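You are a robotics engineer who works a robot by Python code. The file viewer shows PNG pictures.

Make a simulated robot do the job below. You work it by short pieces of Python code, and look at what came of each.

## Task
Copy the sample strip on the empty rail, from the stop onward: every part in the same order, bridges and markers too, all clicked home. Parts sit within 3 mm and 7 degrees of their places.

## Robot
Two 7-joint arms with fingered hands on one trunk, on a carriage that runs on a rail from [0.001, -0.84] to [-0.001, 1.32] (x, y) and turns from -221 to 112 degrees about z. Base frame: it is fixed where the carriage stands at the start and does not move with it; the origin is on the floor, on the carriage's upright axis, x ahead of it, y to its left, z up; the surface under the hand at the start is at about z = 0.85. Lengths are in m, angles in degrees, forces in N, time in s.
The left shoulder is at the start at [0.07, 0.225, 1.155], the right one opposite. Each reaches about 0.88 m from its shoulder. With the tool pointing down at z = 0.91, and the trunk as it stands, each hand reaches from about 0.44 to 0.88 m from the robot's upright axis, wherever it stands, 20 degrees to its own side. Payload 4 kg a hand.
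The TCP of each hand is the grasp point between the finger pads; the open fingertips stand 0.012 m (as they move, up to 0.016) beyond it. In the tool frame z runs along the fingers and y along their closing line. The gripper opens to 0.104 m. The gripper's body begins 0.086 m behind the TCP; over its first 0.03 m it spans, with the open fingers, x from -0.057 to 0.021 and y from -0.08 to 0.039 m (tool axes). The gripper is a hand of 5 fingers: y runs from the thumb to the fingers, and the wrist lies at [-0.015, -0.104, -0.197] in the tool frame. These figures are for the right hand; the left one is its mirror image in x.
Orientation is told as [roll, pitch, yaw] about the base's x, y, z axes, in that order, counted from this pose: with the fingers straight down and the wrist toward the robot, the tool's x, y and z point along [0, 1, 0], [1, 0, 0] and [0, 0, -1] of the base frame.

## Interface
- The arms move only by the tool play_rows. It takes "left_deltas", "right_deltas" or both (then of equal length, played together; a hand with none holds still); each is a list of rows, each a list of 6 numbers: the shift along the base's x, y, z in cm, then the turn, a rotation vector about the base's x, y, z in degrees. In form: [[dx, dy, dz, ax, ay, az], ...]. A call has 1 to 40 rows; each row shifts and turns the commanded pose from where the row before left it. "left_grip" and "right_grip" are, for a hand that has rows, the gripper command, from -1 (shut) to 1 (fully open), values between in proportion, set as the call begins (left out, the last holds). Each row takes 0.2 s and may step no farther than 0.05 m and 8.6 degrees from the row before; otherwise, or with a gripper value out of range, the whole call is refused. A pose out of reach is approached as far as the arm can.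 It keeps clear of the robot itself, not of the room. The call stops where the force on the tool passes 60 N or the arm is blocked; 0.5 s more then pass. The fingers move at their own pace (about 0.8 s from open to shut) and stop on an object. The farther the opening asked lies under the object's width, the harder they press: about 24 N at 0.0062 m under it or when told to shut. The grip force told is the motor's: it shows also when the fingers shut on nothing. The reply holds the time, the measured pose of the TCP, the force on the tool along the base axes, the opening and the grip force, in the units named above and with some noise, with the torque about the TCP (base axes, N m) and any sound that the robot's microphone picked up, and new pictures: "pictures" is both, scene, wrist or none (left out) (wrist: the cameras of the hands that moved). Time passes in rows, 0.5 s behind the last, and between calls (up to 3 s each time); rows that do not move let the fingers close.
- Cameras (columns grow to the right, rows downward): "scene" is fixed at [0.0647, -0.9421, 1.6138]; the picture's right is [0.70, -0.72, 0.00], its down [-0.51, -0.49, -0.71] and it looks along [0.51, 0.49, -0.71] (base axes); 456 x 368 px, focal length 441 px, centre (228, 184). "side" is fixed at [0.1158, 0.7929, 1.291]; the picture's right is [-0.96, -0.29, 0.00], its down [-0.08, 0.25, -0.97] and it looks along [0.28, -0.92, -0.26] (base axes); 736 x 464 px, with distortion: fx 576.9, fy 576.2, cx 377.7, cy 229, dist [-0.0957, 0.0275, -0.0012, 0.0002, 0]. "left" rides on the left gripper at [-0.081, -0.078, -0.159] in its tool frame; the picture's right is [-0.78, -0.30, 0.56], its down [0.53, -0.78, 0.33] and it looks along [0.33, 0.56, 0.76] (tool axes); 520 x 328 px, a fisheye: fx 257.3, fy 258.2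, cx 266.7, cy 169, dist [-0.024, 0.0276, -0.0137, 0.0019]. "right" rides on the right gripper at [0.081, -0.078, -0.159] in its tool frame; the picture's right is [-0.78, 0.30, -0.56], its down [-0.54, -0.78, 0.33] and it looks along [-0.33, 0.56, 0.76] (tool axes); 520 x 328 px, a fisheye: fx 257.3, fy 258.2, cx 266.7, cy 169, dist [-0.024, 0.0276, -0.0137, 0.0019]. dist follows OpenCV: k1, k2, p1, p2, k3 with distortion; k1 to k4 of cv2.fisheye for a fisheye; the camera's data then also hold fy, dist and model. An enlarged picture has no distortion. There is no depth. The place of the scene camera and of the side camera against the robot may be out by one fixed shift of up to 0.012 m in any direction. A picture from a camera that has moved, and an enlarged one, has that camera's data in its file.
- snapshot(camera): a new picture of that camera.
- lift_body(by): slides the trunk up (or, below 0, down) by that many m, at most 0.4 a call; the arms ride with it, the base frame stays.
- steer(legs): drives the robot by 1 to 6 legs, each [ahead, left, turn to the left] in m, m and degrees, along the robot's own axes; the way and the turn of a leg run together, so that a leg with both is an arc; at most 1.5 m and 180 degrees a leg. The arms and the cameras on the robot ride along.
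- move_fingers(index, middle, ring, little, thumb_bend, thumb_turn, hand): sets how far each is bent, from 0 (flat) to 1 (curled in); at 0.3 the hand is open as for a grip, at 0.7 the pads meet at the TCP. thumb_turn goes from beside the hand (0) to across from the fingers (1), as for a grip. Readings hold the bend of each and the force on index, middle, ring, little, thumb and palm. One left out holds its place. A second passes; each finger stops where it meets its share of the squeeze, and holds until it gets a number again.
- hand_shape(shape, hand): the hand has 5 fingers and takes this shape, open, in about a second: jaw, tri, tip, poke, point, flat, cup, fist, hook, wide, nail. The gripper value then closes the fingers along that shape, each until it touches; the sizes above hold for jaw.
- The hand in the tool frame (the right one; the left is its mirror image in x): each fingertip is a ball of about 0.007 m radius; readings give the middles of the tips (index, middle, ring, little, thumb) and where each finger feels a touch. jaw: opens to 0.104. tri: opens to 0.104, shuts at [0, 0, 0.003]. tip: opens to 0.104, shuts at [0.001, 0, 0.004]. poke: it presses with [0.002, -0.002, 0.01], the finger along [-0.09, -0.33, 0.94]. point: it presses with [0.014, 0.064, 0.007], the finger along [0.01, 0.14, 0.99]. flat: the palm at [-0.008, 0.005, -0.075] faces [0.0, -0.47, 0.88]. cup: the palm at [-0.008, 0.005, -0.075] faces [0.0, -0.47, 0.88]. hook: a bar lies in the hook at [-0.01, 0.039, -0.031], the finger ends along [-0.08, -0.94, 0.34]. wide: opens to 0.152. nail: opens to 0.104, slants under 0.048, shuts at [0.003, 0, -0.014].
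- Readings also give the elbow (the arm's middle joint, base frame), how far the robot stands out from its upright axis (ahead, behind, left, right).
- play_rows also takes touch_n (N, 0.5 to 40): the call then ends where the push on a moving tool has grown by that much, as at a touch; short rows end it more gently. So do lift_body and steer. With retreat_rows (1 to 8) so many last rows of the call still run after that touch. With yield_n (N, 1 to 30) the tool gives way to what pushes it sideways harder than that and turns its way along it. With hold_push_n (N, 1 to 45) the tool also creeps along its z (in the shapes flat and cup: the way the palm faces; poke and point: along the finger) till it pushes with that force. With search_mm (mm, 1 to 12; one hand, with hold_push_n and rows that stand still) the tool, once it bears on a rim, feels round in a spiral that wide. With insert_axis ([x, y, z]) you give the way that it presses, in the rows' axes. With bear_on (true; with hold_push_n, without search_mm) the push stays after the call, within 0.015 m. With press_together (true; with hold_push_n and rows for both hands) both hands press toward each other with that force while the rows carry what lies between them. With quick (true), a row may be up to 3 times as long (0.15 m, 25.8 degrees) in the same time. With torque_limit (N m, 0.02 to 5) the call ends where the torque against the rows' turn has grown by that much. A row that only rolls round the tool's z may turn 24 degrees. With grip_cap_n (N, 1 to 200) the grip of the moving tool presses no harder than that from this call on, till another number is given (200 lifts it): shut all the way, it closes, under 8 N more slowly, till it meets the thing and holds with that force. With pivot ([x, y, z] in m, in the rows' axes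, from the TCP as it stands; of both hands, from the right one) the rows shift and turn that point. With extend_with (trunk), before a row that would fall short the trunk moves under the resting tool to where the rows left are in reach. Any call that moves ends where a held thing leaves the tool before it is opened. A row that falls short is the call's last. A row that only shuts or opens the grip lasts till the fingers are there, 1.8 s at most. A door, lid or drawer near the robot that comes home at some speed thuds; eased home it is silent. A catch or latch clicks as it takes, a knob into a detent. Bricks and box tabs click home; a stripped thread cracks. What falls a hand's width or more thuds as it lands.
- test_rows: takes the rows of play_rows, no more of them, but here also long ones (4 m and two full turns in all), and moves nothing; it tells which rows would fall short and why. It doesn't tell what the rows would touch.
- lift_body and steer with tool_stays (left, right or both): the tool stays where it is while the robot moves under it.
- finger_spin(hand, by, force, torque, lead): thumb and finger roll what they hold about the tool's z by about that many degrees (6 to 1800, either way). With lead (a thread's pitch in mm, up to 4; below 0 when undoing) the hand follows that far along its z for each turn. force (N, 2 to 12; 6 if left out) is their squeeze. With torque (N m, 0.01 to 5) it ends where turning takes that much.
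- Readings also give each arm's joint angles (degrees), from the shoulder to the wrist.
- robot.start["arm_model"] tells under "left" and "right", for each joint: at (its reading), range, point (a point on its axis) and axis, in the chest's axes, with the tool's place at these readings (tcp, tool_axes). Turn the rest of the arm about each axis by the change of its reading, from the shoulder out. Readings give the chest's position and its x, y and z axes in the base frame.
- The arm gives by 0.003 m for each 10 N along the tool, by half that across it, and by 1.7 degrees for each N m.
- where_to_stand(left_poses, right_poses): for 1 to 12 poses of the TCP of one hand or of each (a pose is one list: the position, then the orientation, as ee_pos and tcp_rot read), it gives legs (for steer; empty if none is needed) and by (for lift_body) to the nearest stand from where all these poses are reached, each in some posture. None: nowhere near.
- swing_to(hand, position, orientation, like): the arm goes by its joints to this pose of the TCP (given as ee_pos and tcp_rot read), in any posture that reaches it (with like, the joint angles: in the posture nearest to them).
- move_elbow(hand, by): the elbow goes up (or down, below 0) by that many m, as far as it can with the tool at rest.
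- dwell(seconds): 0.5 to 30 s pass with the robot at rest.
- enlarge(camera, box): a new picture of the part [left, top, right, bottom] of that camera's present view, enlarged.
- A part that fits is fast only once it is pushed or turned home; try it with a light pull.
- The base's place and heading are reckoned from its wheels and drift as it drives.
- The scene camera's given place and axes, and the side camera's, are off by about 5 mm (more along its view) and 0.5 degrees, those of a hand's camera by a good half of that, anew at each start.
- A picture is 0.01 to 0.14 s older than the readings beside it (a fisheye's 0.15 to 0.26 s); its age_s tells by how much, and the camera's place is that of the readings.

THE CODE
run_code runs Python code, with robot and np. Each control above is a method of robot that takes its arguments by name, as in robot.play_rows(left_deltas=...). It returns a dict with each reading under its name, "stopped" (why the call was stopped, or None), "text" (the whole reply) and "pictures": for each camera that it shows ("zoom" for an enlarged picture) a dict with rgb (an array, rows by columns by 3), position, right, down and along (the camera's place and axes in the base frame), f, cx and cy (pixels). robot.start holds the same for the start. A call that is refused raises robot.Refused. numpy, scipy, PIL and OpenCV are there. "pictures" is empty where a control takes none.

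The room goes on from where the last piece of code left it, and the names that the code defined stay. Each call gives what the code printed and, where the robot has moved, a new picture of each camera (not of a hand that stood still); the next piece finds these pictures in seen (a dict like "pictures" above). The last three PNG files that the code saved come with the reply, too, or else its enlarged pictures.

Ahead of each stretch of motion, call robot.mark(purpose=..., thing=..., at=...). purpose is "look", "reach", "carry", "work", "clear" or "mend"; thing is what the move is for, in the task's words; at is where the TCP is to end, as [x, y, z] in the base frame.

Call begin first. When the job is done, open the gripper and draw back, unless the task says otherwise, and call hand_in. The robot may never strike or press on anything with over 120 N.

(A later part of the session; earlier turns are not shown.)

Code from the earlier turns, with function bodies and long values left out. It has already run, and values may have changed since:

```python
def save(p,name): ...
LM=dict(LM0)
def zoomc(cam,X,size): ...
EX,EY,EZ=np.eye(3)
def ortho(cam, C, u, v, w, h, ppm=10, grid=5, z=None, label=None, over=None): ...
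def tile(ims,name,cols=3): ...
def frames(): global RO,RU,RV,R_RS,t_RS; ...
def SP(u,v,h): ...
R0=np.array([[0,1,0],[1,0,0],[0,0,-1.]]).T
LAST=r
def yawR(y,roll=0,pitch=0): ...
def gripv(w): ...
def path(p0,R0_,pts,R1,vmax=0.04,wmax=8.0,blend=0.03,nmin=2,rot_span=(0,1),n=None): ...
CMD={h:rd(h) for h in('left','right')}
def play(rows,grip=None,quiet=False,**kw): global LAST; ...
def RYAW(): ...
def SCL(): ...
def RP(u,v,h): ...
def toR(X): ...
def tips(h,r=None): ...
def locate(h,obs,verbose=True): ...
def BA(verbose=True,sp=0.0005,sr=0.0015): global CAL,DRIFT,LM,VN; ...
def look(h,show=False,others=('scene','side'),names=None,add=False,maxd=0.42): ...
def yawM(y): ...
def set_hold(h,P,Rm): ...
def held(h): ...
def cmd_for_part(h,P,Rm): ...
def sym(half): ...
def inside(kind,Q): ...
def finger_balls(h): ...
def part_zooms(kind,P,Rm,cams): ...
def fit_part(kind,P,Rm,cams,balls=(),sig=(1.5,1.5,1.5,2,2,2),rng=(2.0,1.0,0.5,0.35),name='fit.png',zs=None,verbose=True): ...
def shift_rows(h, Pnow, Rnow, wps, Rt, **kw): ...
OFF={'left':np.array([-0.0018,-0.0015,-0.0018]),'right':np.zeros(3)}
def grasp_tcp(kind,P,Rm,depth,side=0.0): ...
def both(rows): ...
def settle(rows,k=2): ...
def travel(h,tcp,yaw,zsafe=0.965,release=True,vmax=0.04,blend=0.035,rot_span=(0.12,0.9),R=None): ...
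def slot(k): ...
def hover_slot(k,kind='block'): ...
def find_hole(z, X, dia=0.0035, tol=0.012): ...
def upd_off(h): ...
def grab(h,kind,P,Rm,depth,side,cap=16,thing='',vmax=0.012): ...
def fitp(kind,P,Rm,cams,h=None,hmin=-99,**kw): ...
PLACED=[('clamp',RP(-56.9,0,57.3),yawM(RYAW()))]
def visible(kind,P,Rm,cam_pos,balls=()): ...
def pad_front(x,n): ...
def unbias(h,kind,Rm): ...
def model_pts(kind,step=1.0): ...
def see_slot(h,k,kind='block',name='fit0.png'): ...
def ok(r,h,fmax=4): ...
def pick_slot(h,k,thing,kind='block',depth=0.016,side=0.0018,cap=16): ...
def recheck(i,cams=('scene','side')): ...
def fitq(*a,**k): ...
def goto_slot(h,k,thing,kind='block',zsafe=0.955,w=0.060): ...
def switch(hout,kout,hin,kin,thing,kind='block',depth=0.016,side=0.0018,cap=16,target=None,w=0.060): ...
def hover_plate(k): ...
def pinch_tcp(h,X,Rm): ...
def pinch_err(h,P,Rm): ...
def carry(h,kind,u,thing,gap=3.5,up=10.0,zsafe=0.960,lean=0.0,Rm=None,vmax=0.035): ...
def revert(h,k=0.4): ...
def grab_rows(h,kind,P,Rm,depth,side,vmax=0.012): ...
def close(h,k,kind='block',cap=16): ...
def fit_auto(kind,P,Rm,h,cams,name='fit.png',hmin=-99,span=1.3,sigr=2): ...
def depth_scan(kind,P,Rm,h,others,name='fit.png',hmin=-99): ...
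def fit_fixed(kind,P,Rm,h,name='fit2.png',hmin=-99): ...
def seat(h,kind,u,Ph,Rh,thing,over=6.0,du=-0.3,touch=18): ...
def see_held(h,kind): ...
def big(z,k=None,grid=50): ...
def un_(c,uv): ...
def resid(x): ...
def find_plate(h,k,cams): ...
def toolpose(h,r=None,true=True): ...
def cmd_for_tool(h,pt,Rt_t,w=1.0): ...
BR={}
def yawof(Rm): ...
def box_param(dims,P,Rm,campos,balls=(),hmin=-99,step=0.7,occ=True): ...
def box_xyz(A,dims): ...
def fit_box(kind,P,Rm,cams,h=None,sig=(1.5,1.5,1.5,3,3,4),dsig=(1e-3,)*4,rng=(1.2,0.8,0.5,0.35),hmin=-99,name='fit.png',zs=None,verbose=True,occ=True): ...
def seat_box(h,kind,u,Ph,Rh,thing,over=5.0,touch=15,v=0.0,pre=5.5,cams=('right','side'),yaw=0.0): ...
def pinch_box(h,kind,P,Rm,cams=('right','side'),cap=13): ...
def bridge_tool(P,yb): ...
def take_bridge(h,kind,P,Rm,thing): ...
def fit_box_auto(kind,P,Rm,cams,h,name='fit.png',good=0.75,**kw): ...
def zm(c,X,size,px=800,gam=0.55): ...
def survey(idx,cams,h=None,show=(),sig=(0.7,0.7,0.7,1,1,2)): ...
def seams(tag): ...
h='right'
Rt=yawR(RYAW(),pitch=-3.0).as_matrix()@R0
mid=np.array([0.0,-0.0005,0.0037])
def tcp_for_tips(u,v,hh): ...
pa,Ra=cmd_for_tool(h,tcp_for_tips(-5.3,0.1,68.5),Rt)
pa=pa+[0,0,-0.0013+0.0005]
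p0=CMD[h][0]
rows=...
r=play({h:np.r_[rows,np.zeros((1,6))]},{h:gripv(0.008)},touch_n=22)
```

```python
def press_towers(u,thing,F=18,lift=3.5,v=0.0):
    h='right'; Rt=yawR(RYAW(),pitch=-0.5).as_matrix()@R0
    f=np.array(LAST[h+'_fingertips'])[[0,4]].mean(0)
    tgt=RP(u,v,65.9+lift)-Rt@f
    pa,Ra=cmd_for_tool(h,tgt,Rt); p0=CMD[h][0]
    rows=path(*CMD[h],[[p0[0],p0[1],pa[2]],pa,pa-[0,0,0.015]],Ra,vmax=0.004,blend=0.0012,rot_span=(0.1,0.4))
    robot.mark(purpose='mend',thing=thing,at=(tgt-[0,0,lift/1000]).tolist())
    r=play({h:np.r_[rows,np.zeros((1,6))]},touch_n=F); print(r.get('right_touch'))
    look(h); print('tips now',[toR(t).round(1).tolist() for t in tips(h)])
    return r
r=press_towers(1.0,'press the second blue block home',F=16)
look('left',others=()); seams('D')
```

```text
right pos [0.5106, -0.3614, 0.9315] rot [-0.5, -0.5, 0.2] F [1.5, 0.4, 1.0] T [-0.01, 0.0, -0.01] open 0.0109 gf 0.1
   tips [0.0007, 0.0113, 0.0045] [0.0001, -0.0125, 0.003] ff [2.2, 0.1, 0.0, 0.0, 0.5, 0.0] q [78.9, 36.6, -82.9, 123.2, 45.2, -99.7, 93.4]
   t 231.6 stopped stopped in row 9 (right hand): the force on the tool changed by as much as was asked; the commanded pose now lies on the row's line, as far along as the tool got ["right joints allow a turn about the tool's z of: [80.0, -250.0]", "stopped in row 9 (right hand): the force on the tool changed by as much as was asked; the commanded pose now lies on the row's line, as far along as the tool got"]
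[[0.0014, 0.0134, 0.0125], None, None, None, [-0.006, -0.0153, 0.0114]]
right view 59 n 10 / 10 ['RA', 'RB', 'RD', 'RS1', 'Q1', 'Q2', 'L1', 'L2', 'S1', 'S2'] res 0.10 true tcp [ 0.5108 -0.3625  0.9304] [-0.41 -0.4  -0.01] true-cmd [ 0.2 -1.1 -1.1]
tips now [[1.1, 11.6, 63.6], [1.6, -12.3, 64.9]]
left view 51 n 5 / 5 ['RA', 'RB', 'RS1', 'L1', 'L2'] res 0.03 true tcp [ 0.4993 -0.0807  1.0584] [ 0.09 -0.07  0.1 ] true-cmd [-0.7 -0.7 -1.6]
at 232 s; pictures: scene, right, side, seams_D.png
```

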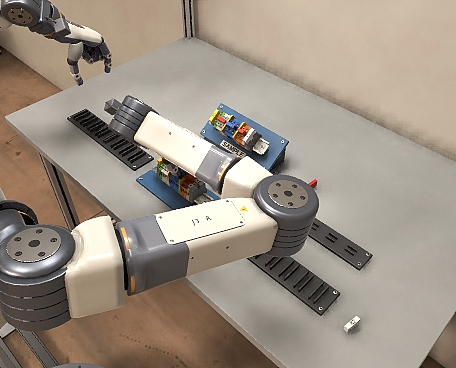

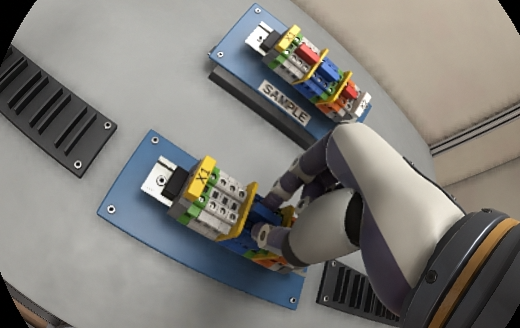

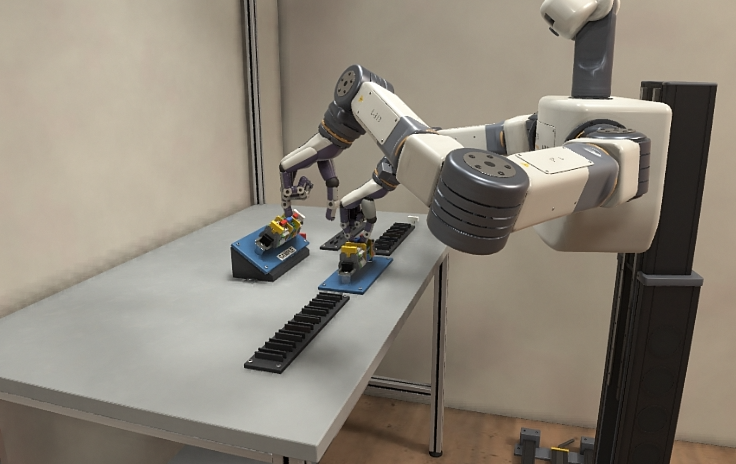

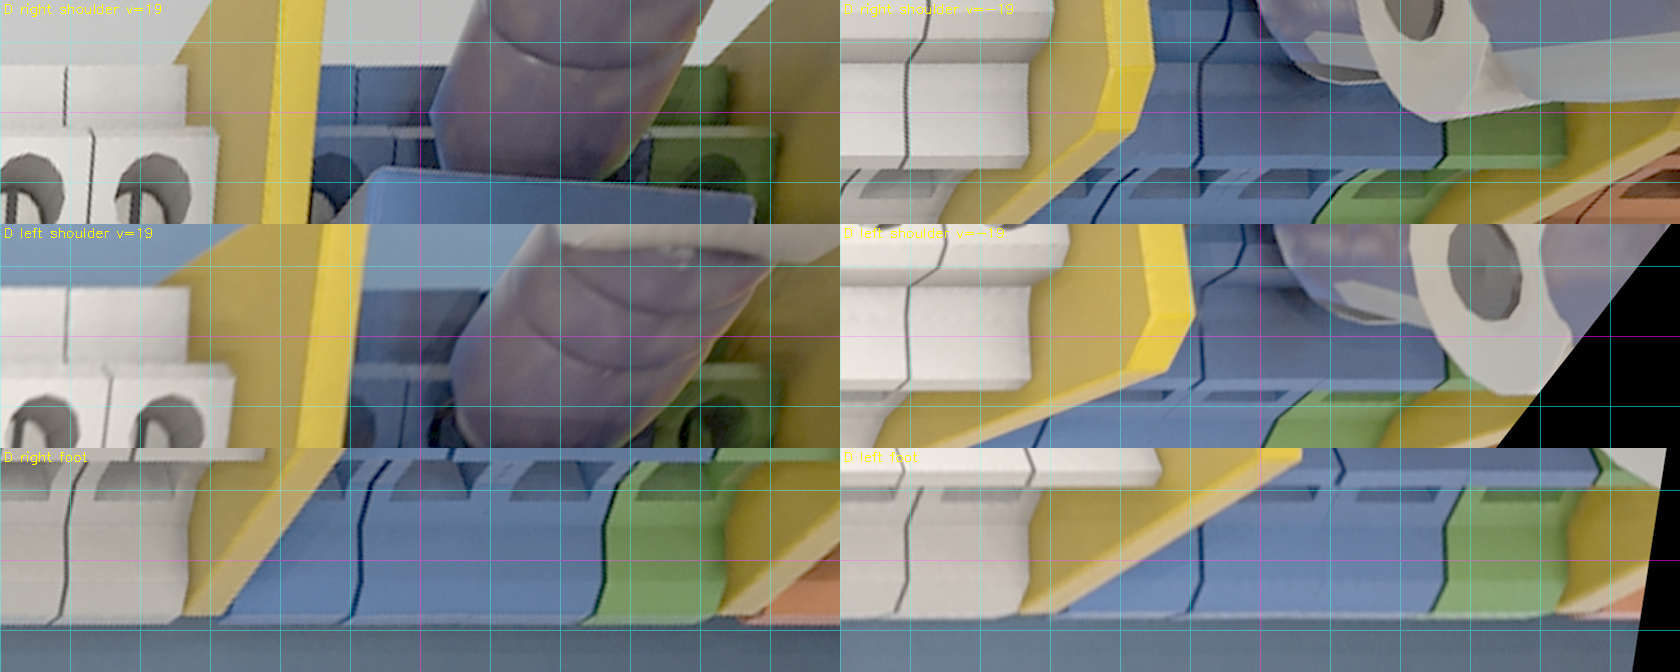

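```python
r=press_towers(8.6,'press the third blue block home',F=18,lift=2.5)
look('left',others=()); seams('E')
sv=survey([6,7,8,10,11],('right','left','side'),'right')
o=fit_box('bridge3',*PLACED[-1][1:],('right','left','side'),'right',name='fit.png')
```

```text
right pos [0.5121, -0.37, 0.9303] rot [0.1, -1.3, 0.2] F [-1.1, 0.1, 3.0] T [0.01, -0.02, 0.01] open 0.0073 gf 0.0
   tips [0.0004, 0.0114, 0.0043] [-0.0007, -0.0138, 0.0032] ff [2.2, 0.0, 0.0, 0.0, 2.5, 0.0] q [78.2, 38.2, -82.5, 124.5, 44.0, -99.2, 93.2]
   t 234.0 stopped stopped in row 10 (right hand): the force on the tool changed by as much as was asked; the commanded pose now lies on the row's line, as far along as the tool got ["right joints allow a turn about the tool's z of: [80.0, -250.0]", "stopped in row 10 (right hand): the force on the tool changed by as much as was asked; the commanded pose now lies on the row's line, as far along as the tool got"]
[[0.0014, 0.0137, 0.0122], None, None, None, [-0.006, -0.0154, 0.0105]]
right view 60 n 11 / 11 ['RA', 'RB', 'RD', 'RS1', 'Q1', 'Q2', 'L1', 'L2', 'S1', 'S2', 'S3'] res 0.04 true tcp [ 0.5112 -0.3694  0.9307] [ 0.19 -1.2  -0.01] true-cmd [-0.9  0.6  0.4]
tips now [[8.3, 12.2, 64.2], [9.3, -13.2, 64.8]]
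left view 52 n 5 / 5 ['RA', 'RB', 'RS1', 'L1', 'L2'] res 0.02 true tcp [ 0.4991 -0.0808  1.0586] [ 0.1  -0.09  0.1 ] true-cmd [-0.9 -0.8 -1.4]
6 plate was [-15.05  -0.    67.1 ] 0.0 now  uvh [-15.23  -0.05  67.33] rpy [-0.24 -0.08  0.32] {'right': (192, 202), 'left': (198, 198), 'side': (174, 179)} 0.97
7 block was [-8.43  0.05 58.9 ] 2.9 now  uvh [-9.07  0.12 58.99] rpy [-0.57  0.64  0.12] {'right': (116, 122), 'left': (76, 85), 'side': (22, 29)} 0.91
8 block was [ 0.76  0.01 59.02] 1.0 now  uvh [-0.17 -0.03 59.26] rpy [ 0.32  0.5  -0.28] {'right': (155, 190), 'left': (159, 181), 'side': (37, 60)} 0.81
10 block was [17.7   0.12 59.04] 0.3 now  uvh [17.84  0.13 58.91] rpy [0.82 0.59 0.15] {'right': (74, 92), 'left': (59, 76), 'side': (69, 85)} 0.8
11 plate was [23.78 -0.02 67.3 ] -0.2 now  uvh [23.56 -0.15 67.54] rpy [-0.01 -0.01 -0.1 ] {'right': (103, 108), 'left': (103, 107), 'side': (92, 95)} 0.96
bridge3 box: change [-0.21 -0.07  0.15] [-0.49 -0.6  -0.01] dims [ 7.95 24.7  17.8   0.55] uvh [-0.07  0.04 72.89] rpy [-1.07  0.29 -4.38] {'right': (63, 88), 'left': (73, 91), 'side': (57, 67)}
at 234 s; pictures: scene, right, side, seams_E.png, fit.png
```

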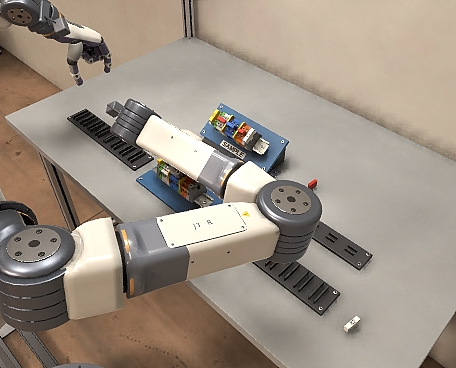

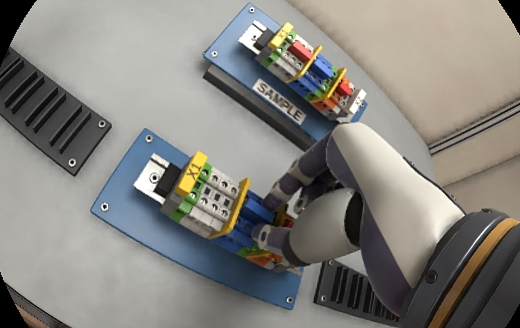

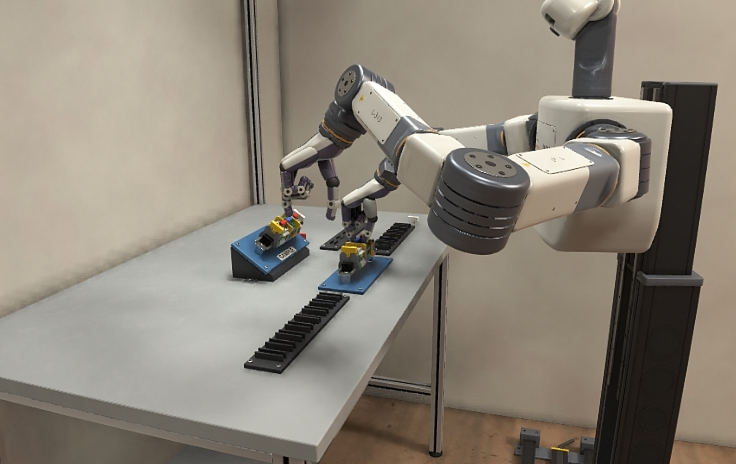

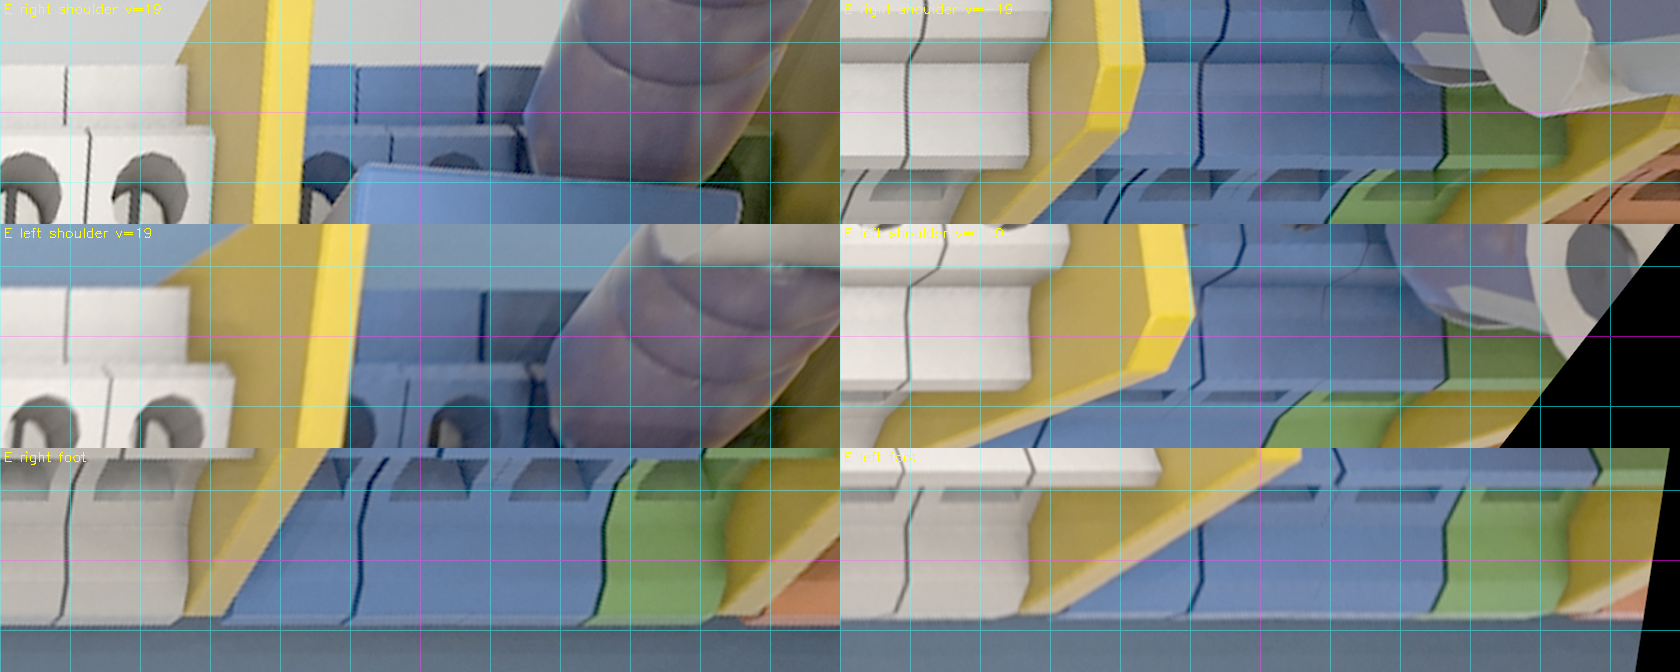

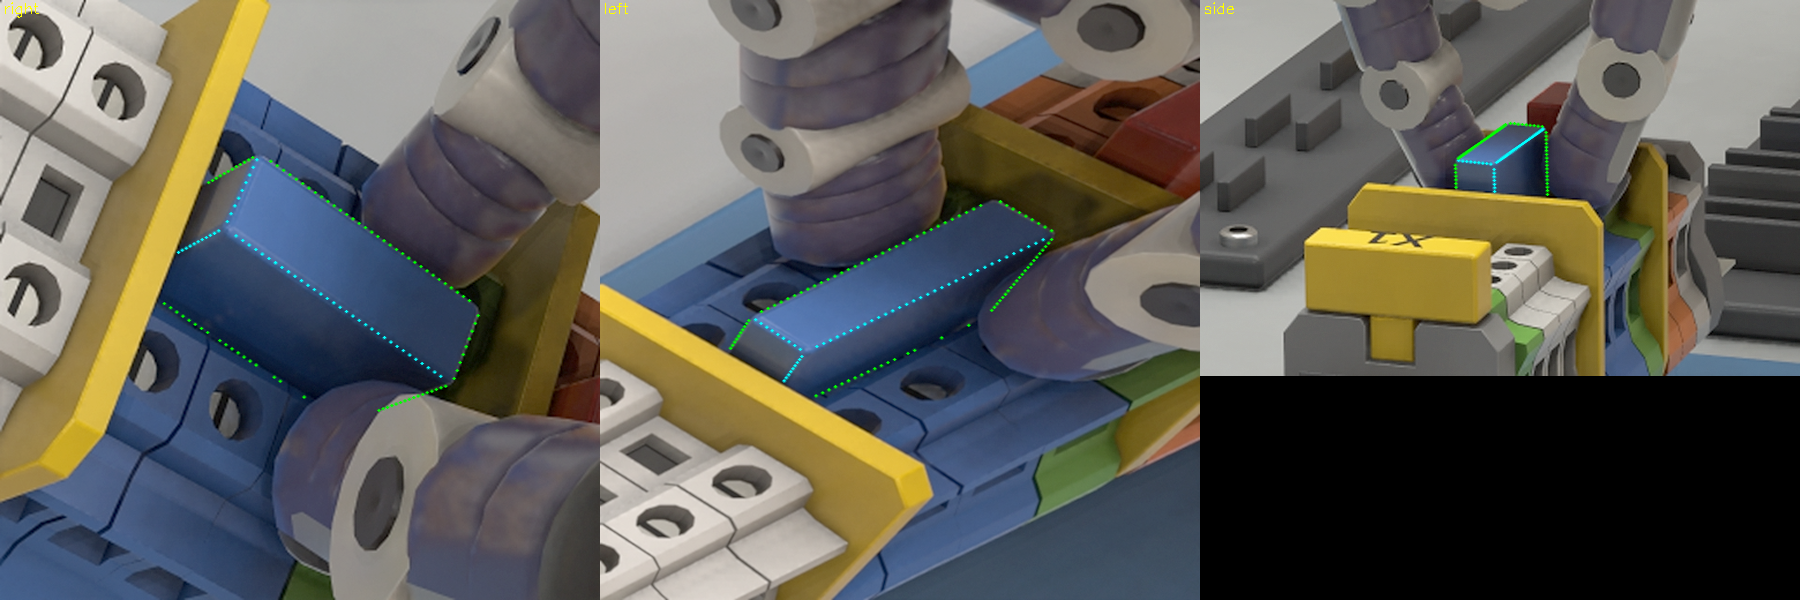

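```python
def press_at(X,ptool,thing,F=14,lift=3.0,zclear=None):
    h='right'; Rt=yawR(RYAW()).as_matrix()@R0
    tgt=X+[0,0,lift/1000]-Rt@np.array(ptool)
    pa,Ra=cmd_for_tool(h,tgt,Rt); p0=CMD[h][0]; zc=max(pa[2],p0[2]+0.003) if zclear is None else pa[2]+zclear
    rows=path(*CMD[h],[[p0[0],p0[1],zc],[pa[0],pa[1],zc],pa-[0,0,0.014]],Ra,vmax=0.005,blend=0.002,rot_span=(0.1,0.5))
    robot.mark(purpose='mend',thing=thing,at=(tgt-[0,0,lift/1000]).tolist())
    r=play({h:np.r_[rows,np.zeros((1,6))]},touch_n=F); print(r.get('right_touch'))
    look(h); p,Rt=toolpose(h)
    print('tips',[toR(t).round(1).tolist() for t in tips(h)],'touches',[toR(p+Rt@np.array(t)).round(1).tolist() for t in (r.get('right_touch') or []) if t is not None])
    return r
r=press_at(RP(0,0.8,72.9),(0.0010,0.0136,0.0123),'press the blue bridge home',F=14)
look('left',others=())
o=fit_box('bridge3',*PLACED[-1][1:],('right','left','side'),'right',name='fit.png')
```

```text
right pos [0.5015, -0.3622, 0.9455] rot [0.0, -0.9, 0.1] F [-0.7, 0.4, 1.6] T [0.01, 0.0, 0.0] open 0.0073 gf 0.0
   tips [0.0007, 0.0099, 0.0041] [0.0001, -0.0108, 0.0037] ff [2.6, 0.0, 0.1, 0.1, 0.0, 0.0] q [79.0, 36.3, -80.7, 125.4, 46.2, -102.4, 94.1]
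   t 237.3 stopped stopped in row 14 (right hand): the force on the tool changed by as much as was asked; the commanded pose now lies on the row's line, as far along as the tool got ["right joints allow a turn about the tool's z of: [80.0, -250.0]", "stopped in row 14 (right hand): the force on the tool changed by as much as was asked; the commanded pose now lies on the row's line, as far along as the tool got"]
[[0.0042, 0.0128, 0.0122], None, None, None, None]
right view 61 n 10 / 10 ['RA', 'RB', 'RD', 'RS1', 'Q1', 'L1', 'L2', 'S1', 'S2', 'S3'] res 0.04 true tcp [ 0.5004 -0.3619  0.945 ] [ 0.17 -0.9  -0.02] true-cmd [-1.1  0.3 -0.5]
tips [[0.4, -0.2, 78.7], [1.0, -21.0, 78.8]] touches [[-3.1, 2.9, 70.7]]
left view 53 n 5 / 5 ['RA', 'RB', 'RS1', 'L1', 'L2'] res 0.02 true tcp [ 0.4993 -0.0808  1.0587] [ 0.08 -0.09  0.1 ] true-cmd [-0.7 -0.8 -1.3]
bridge3 box: change [-0.2  -0.05  0.25] [-0.49 -1.01  0.05] dims [ 7.95 24.7  17.8   0.55] uvh [-0.09  0.06 72.99] rpy [-1.08 -0.12 -4.31] {'right': (47, 69), 'left': (55, 67), 'side': (38, 38)}
at 237 s; pictures: scene, right, side, fit.png
```

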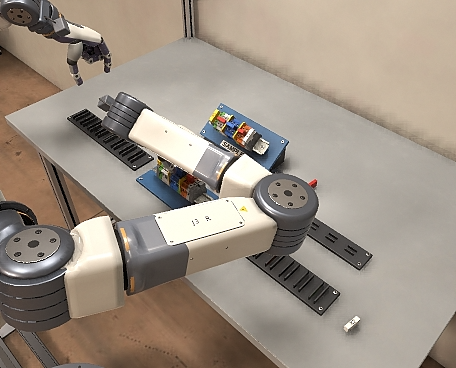

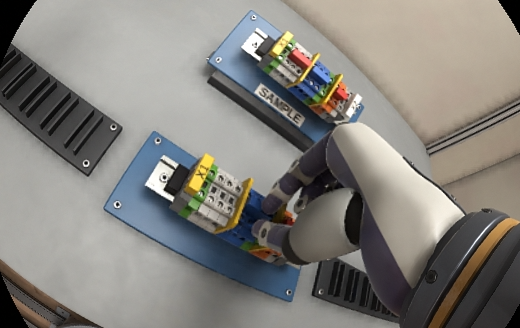

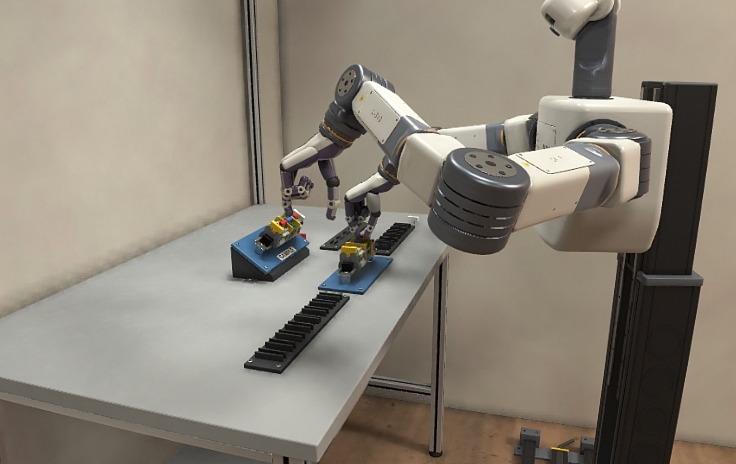

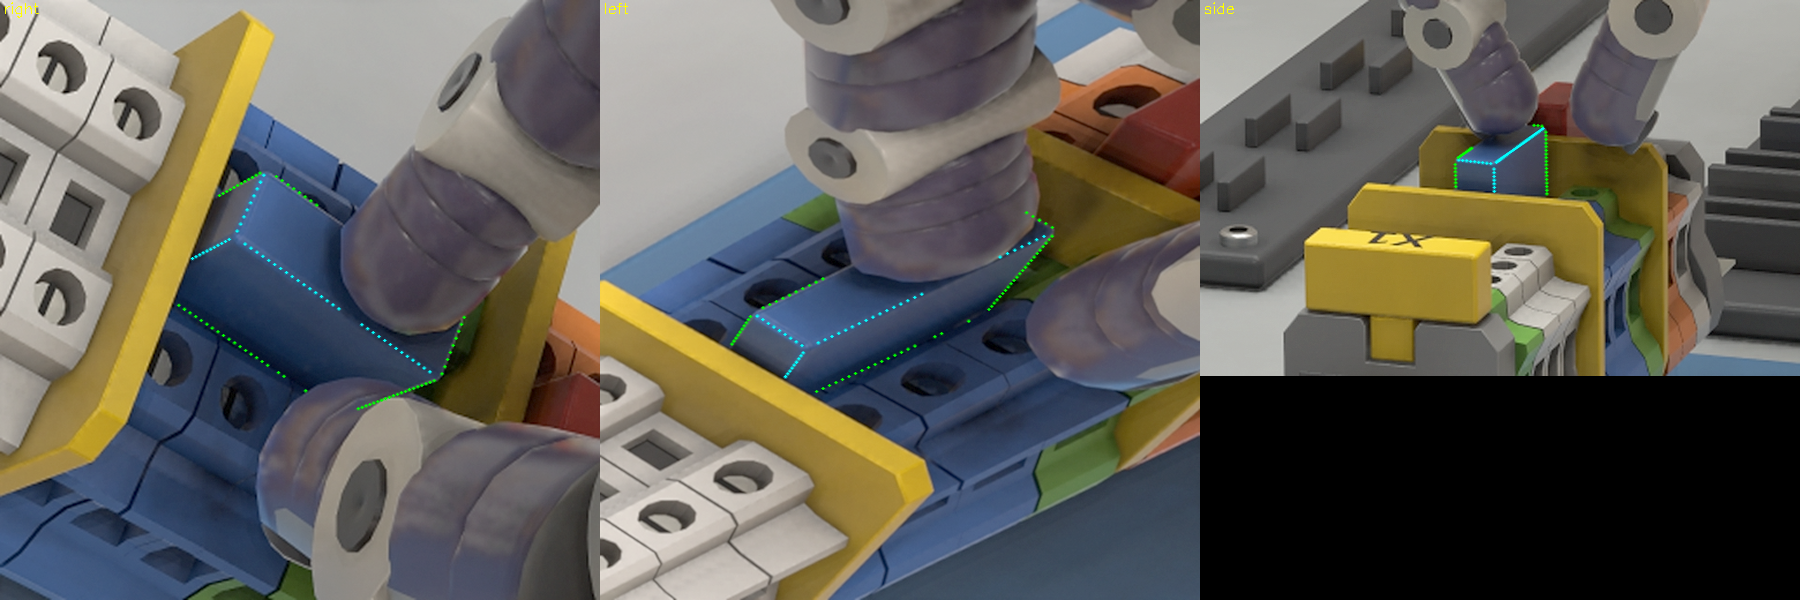

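```python
f=np.array(LAST['right_fingertips'])[[0,4]].mean(0)
r=press_at(RP(-16.3,1.2,67.2+6.5),f,'press the first yellow plate home',F=14,lift=3.0,zclear=0.006)
look('left',others=()); seams('F')
sv=survey([5,6,7,8,9,10],('right','left','side'),'right')
save(zm('left',RP(-10,0,55),0.08,900),'z3.png')
```

```text
right pos [0.5122, -0.3427, 0.9392] rot [0.1, 0.2, 0.1] F [-1.0, 0.4, 1.2] T [0.01, 0.02, -0.01] open 0.0097 gf 5.1
   tips [0.0023, 0.0062, 0.0017] [0.0001, -0.0093, 0.002] ff [0.0, 0.0, 0.0, 0.0, 2.3, 0.0] q [78.3, 33.3, -80.4, 120.6, 46.1, -101.5, 92.6]
   t 240.2 stopped stopped in row 12 (right hand): the force on the tool changed by as much as was asked; the commanded pose now lies on the row's line, as far along as the tool got ["right joints allow a turn about the tool's z of: [80.0, -250.0]", 'heard: snap', "stopped in row 12 (right hand): the force on the tool changed by as much as was asked; the commanded pose now lies on the row's line, as far along as the tool got"]
[None, None, None, None, [-0.0013, -0.0054, 0.0058]]
right view 62 n 10 / 10 ['RA', 'RB', 'RD', 'RS1', 'Q1', 'Q2', 'L1', 'L2', 'S1', 'S2'] res 0.03 true tcp [ 0.5125 -0.3437  0.9392] [-0.07  0.3  -0.03] true-cmd [ 0.3 -1.   0. ]
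tips [[-19.4, 8.2, 75.1], [-17.3, -7.3, 74.9]] touches [[-15.8, -3.4, 71.1]]
left view 54 n 5 / 5 ['RA', 'RB', 'RS1', 'L1', 'L2'] res 0.02 true tcp [ 0.4991 -0.0807  1.0585] [ 0.08 -0.09  0.09] true-cmd [-0.9 -0.7 -1.5]
5 block was [-21.15  -0.    58.9 ] 0.0 now  uvh [-21.11   0.05  59.17] rpy [ 0.12  0.2  -0.56] {'right': (252, 268), 'left': (251, 269), 'side': (128, 146)} 0.92
6 plate was [-15.05  -0.    67.1 ] 0.0 now  uvh [-15.04  -0.02  67.52] rpy [-0.1   0.04 -0.  ] {'right': (106, 111), 'left': (123, 126), 'side': (131, 136)} 0.97
7 block was [-8.43  0.05 58.9 ] 2.9 now  uvh [-8.35  0.16 59.05] rpy [ 0.43  0.69 -0.32] {'right': (52, 62), 'left': (36, 44), 'side': (29, 35)} 0.83
8 block was [ 0.76  0.01 59.02] 1.0 now  uvh [ 0.11  0.01 59.12] rpy [0.52 0.54 0.46] {'right': (83, 115), 'left': (67, 86), 'side': (29, 42)} 0.74
9 block was [ 9.17  0.18 59.06] 0.0 now  uvh [ 8.89  0.01 58.99] rpy [ 0.54  0.3  -0.71] {'right': (71, 92), 'left': (77, 90), 'side': (46, 55)} 0.82
10 block was [17.7   0.12 59.04] 0.3 now  uvh [17.7   0.03 59.08] rpy [ 0.22  0.28 -0.7 ] {'right': (91, 117), 'left': (104, 117), 'side': (120, 137)} 0.85
at 240 s; pictures: scene, right, side, seams_F.png, z3.png
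```

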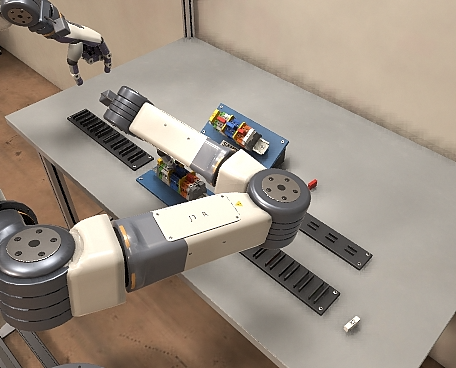

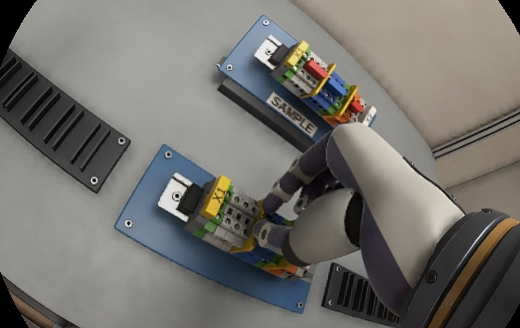

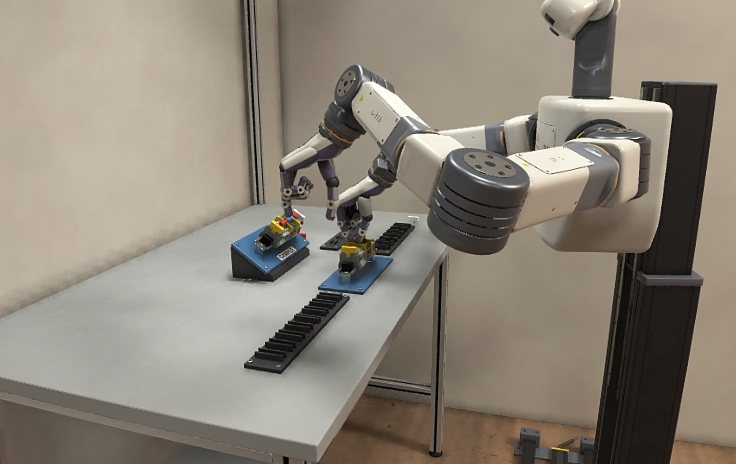

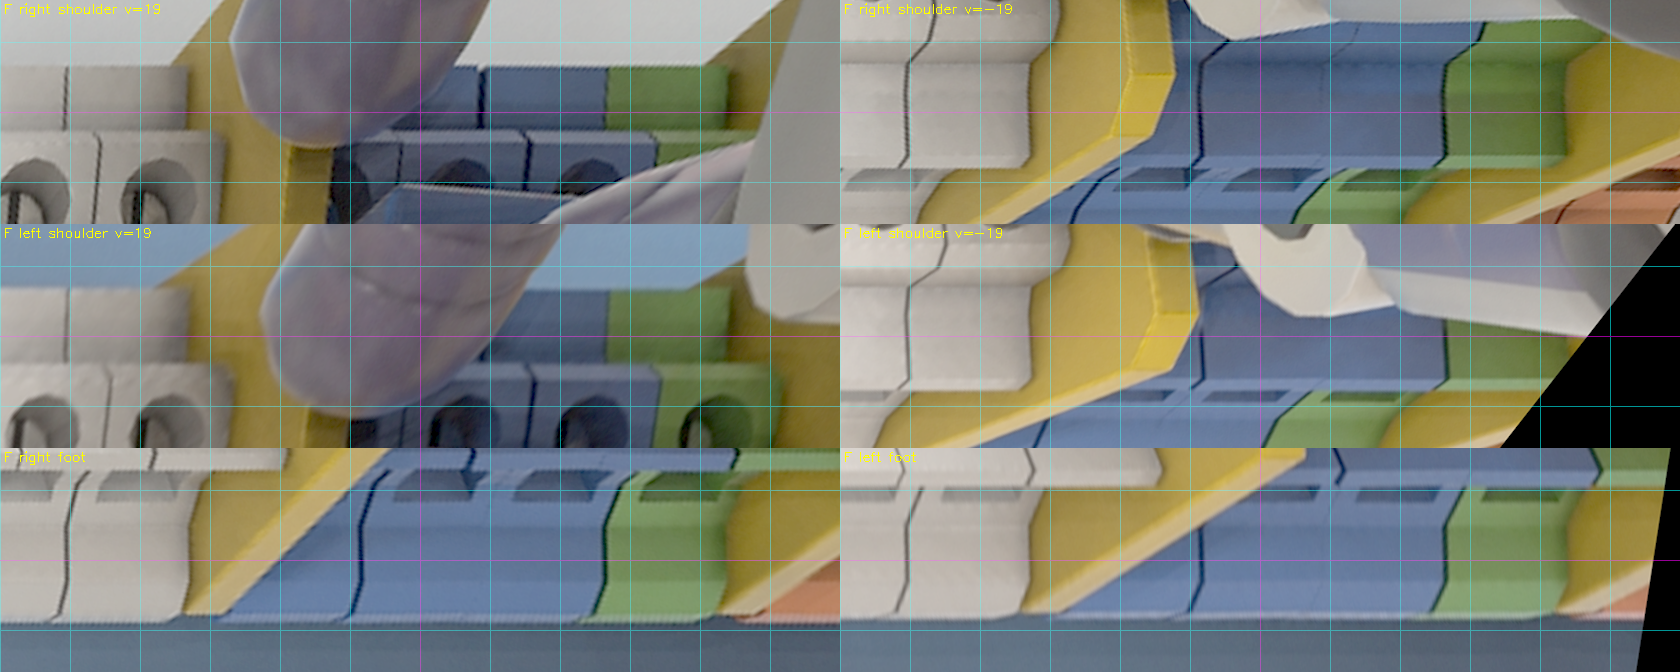

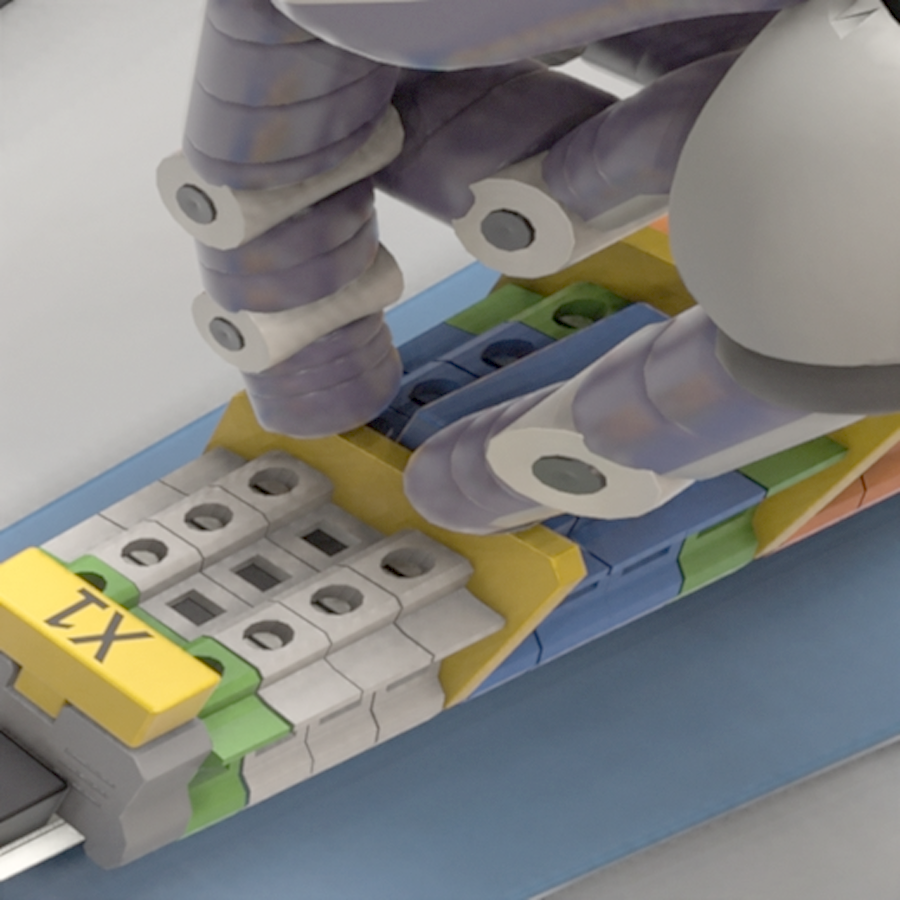

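```python
PLACED[7]=('block',RP(-8.9,0,58.95),yawM(RYAW())); PLACED[8]=('block',RP(0.0,0,58.95),yawM(RYAW())); PLACED[9]=('block',RP(8.8,0,58.95),yawM(RYAW()))
BR['r3']=fit_box('bridge3',BR['r3'][0],yawM(yawof(BR['r3'][1])),('scene','side'),None,sig=(2,2,0.5,.1,.1,3),name='fit.png')
Pb,Rb=BR['r3']; yb=yawof(Rb); print(Pb,yb)
OFF['right']=np.array([0.0010,0.0008,-0.0002])
g,Rg=bridge_tool(Pb,yb)
p0,Ra=CMD['right']; hov=g+[0,0,0.022]-OFF['right']
zs_=0.975
rows=path(p0,Ra,[[p0[0],p0[1],zs_],[0.62,-0.55,zs_],[hov[0],hov[1],zs_-0.02],hov],Rg,vmax=0.04,blend=0.04,rot_span=(0.1,0.9))
print(len(rows)); 
def dry(rows):
    t=robot.test_rows(right_deltas=np.array(rows).tolist())['text']; print(t); return t.startswith('every row')
dry(rows)
down=np.array([[0,0,-2.2,0,0,0]])
pr=RP(-30,0,80)-[0,0,0.002]
back=path(hov-[0,0,0.022],Rg,[[hov[0],hov[1],zs_-0.02],[0.62,-0.55,zs_],[pr[0],pr[1],zs_],pr],yawR(-5.5,pitch=-5.5),vmax=0.05,blend=0.04,rot_span=(0.1,0.9))
print(len(back)); dry(np.r_[rows,down,back])
print('sample stand corners',{k:LM[k].round(3).tolist() for k in LM if k.startswith('S')}, SP(85,0,25).round(3), SP(57,0,70).round(3))
```

```text
bridge3 box: change [-0.11  0.05  0.32] [ 0.01  0.01 -0.12] dims [ 7.95 24.7  17.8   0.55] uvh [209.42 232.14   9.84] rpy [ 0.01  0.01 84.97] {'scene': (110, 130), 'side': (63, 130)}
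[ 0.742  -0.5684  0.8725] 85.13881231814906
17
every row is in reach
right fingertips at the last pose, as now bent (base frame): [[0.741, -0.566, 0.891], [0.749, -0.579, 0.942], [0.764, -0.586, 0.95], [0.775, -0.589, 0.956], [0.74, -0.58, 0.89]]
18
every row is in reach
right fingertips at the last pose, as now bent (base frame): [[0.516, -0.331, 0.938], [0.503, -0.341, 0.989], [0.496, -0.356, 0.997], [0.494, -0.367, 1.003], [0.502, -0.332, 0.937]]
sample stand corners {'S1': [0.681, -0.256, 0.888], 'S2': [0.747, -0.256, 0.934], 'S3': [0.747, -0.464, 0.934], 'S4': [0.682, -0.464, 0.888], 'S6': [0.702, -0.438, 0.928], 'S5': [5.604, -9.199, -2.073]} [ 0.7   -0.445  0.931] [ 0.675 -0.417  0.968]
at 240 s; pictures: scene, side, fit.png
```

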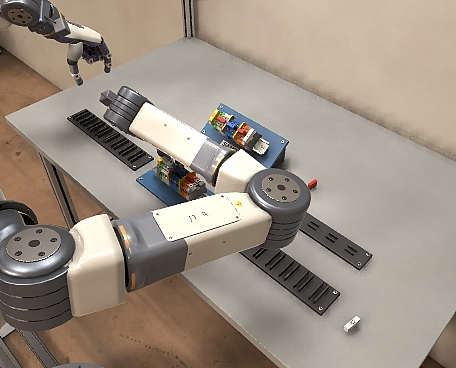

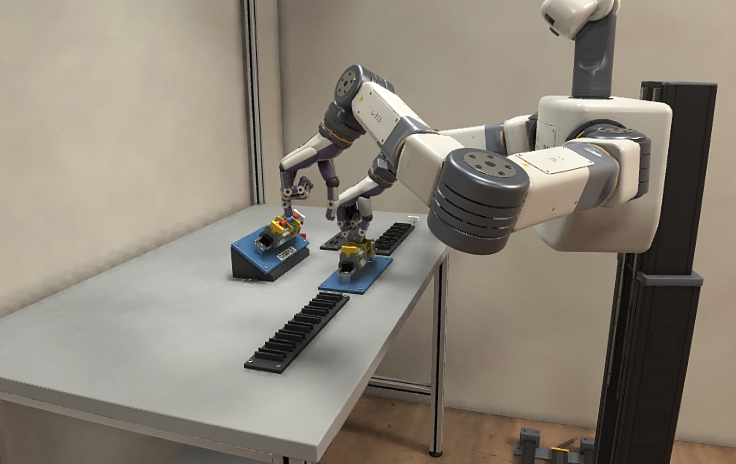

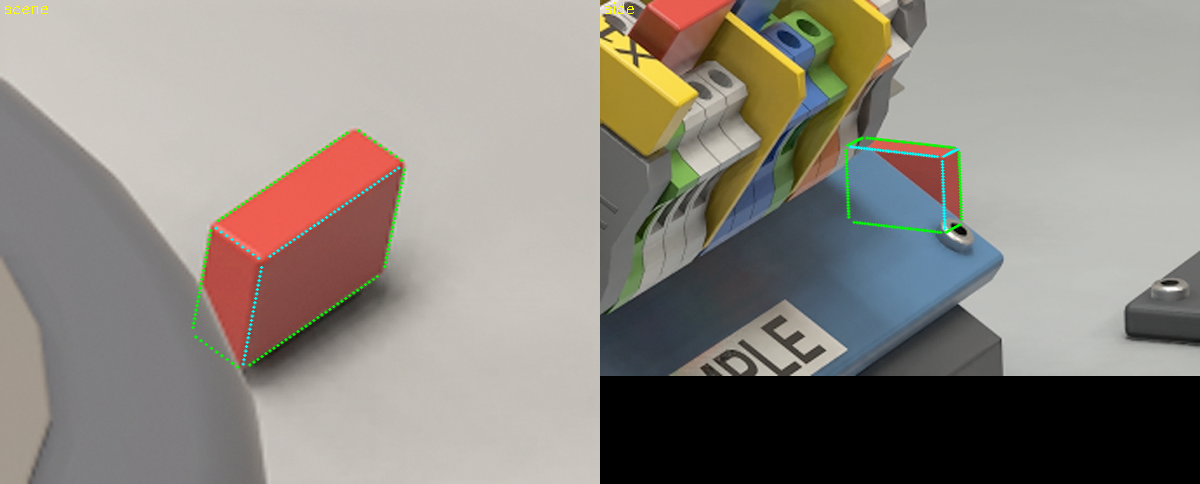

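```python
robot.mark(purpose='reach',thing='the long red bridge',at=g.tolist())
r=play(settle({'right':rows},2),{'right':gripv(0.026)}); ok(r,'right')
look('right')
Pb2,Rb2=fit_box('bridge3',Pb,yawM(yb),('right','scene'),'right',sig=(2,2,0.3,0.2,0.2,3),rng=(2.0,1.2,0.7,0.35))
print(pinch_err('right',Pb2,Rb2))
look('left',others=()); seams('G')
```

```text
right pos [0.7434, -0.5712, 0.8926] rot [-0.3, -3.9, 81.0] F [-1.1, -0.3, 0.5] T [-0.01, -0.04, -0.03] open 0.0268 gf 0.0
   tips [0.0005, 0.0197, 0.0039] [0.0002, -0.0215, 0.0027] ff [0.1, 0.0, 0.1, 0.0, 0.1, 0.0] q [74.6, 41.9, -66.7, 40.9, 112.3, -77.3, -76.0]
   t 244.2 stopped None ["right joints allow a turn about the tool's z of: [190.0, -10.0]"]
right view 63 n 11 / 11 ['RC', 'RD', 'RS2', 'Q1', 'Q2', 'F1', 'F2', 'S2', 'S3', 'S4', 'S6'] res 0.07 true tcp [ 0.7416 -0.5725  0.8915] [-0.21 -4.01 80.84] true-cmd [ 0.5 -3.3 -1.3]
bridge3 box: change [ 0.02  0.01 -0.04] [0.19 0.08 0.1 ] dims [ 7.95 24.7  17.8   0.55] uvh [209.39 232.13   9.8 ] rpy [ 0.19  0.08 85.07] {'right': (124, 130), 'scene': (117, 130)}
[-4.085  -0.2482 16.7682]
left view 55 n 5 / 5 ['RA', 'RB', 'RS1', 'L1', 'L2'] res 0.02 true tcp [ 0.4996 -0.081   1.0591] [ 0.09 -0.07  0.09] true-cmd [-0.4 -1.  -0.9]
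Traceback (most recent call last):
  File "code137", line 6, in <module>
    look('left',others=()); seams('G')
                            ~~~~~^^^^^
  File "code129", line 6, in seams
    im=ortho(c,RP(0,s*19,52.6),RU,RV*sl[0]-s*EZ*sl[1],60,16,14,grid=5,label=f'{tag} {c} shoulder v={s*19}')
  File "code13", line 18, in ortho
    z=CC(Z(cam,box),cam)
         ~^^^^^^^^^
  File "code2", line 3, in Z
    return robot.enlarge(camera=cam,box=[int(b) for b in box])['pictures']['zoom']
           ~~~~~~~~~~~~~^^^^^^^^^^^^^^^^^^^^^^^^^^^^^^^^^^^^^^
Refused: -25 is not a number from 0 to 328
at 244 s; pictures: scene, right, side, fit.png
```

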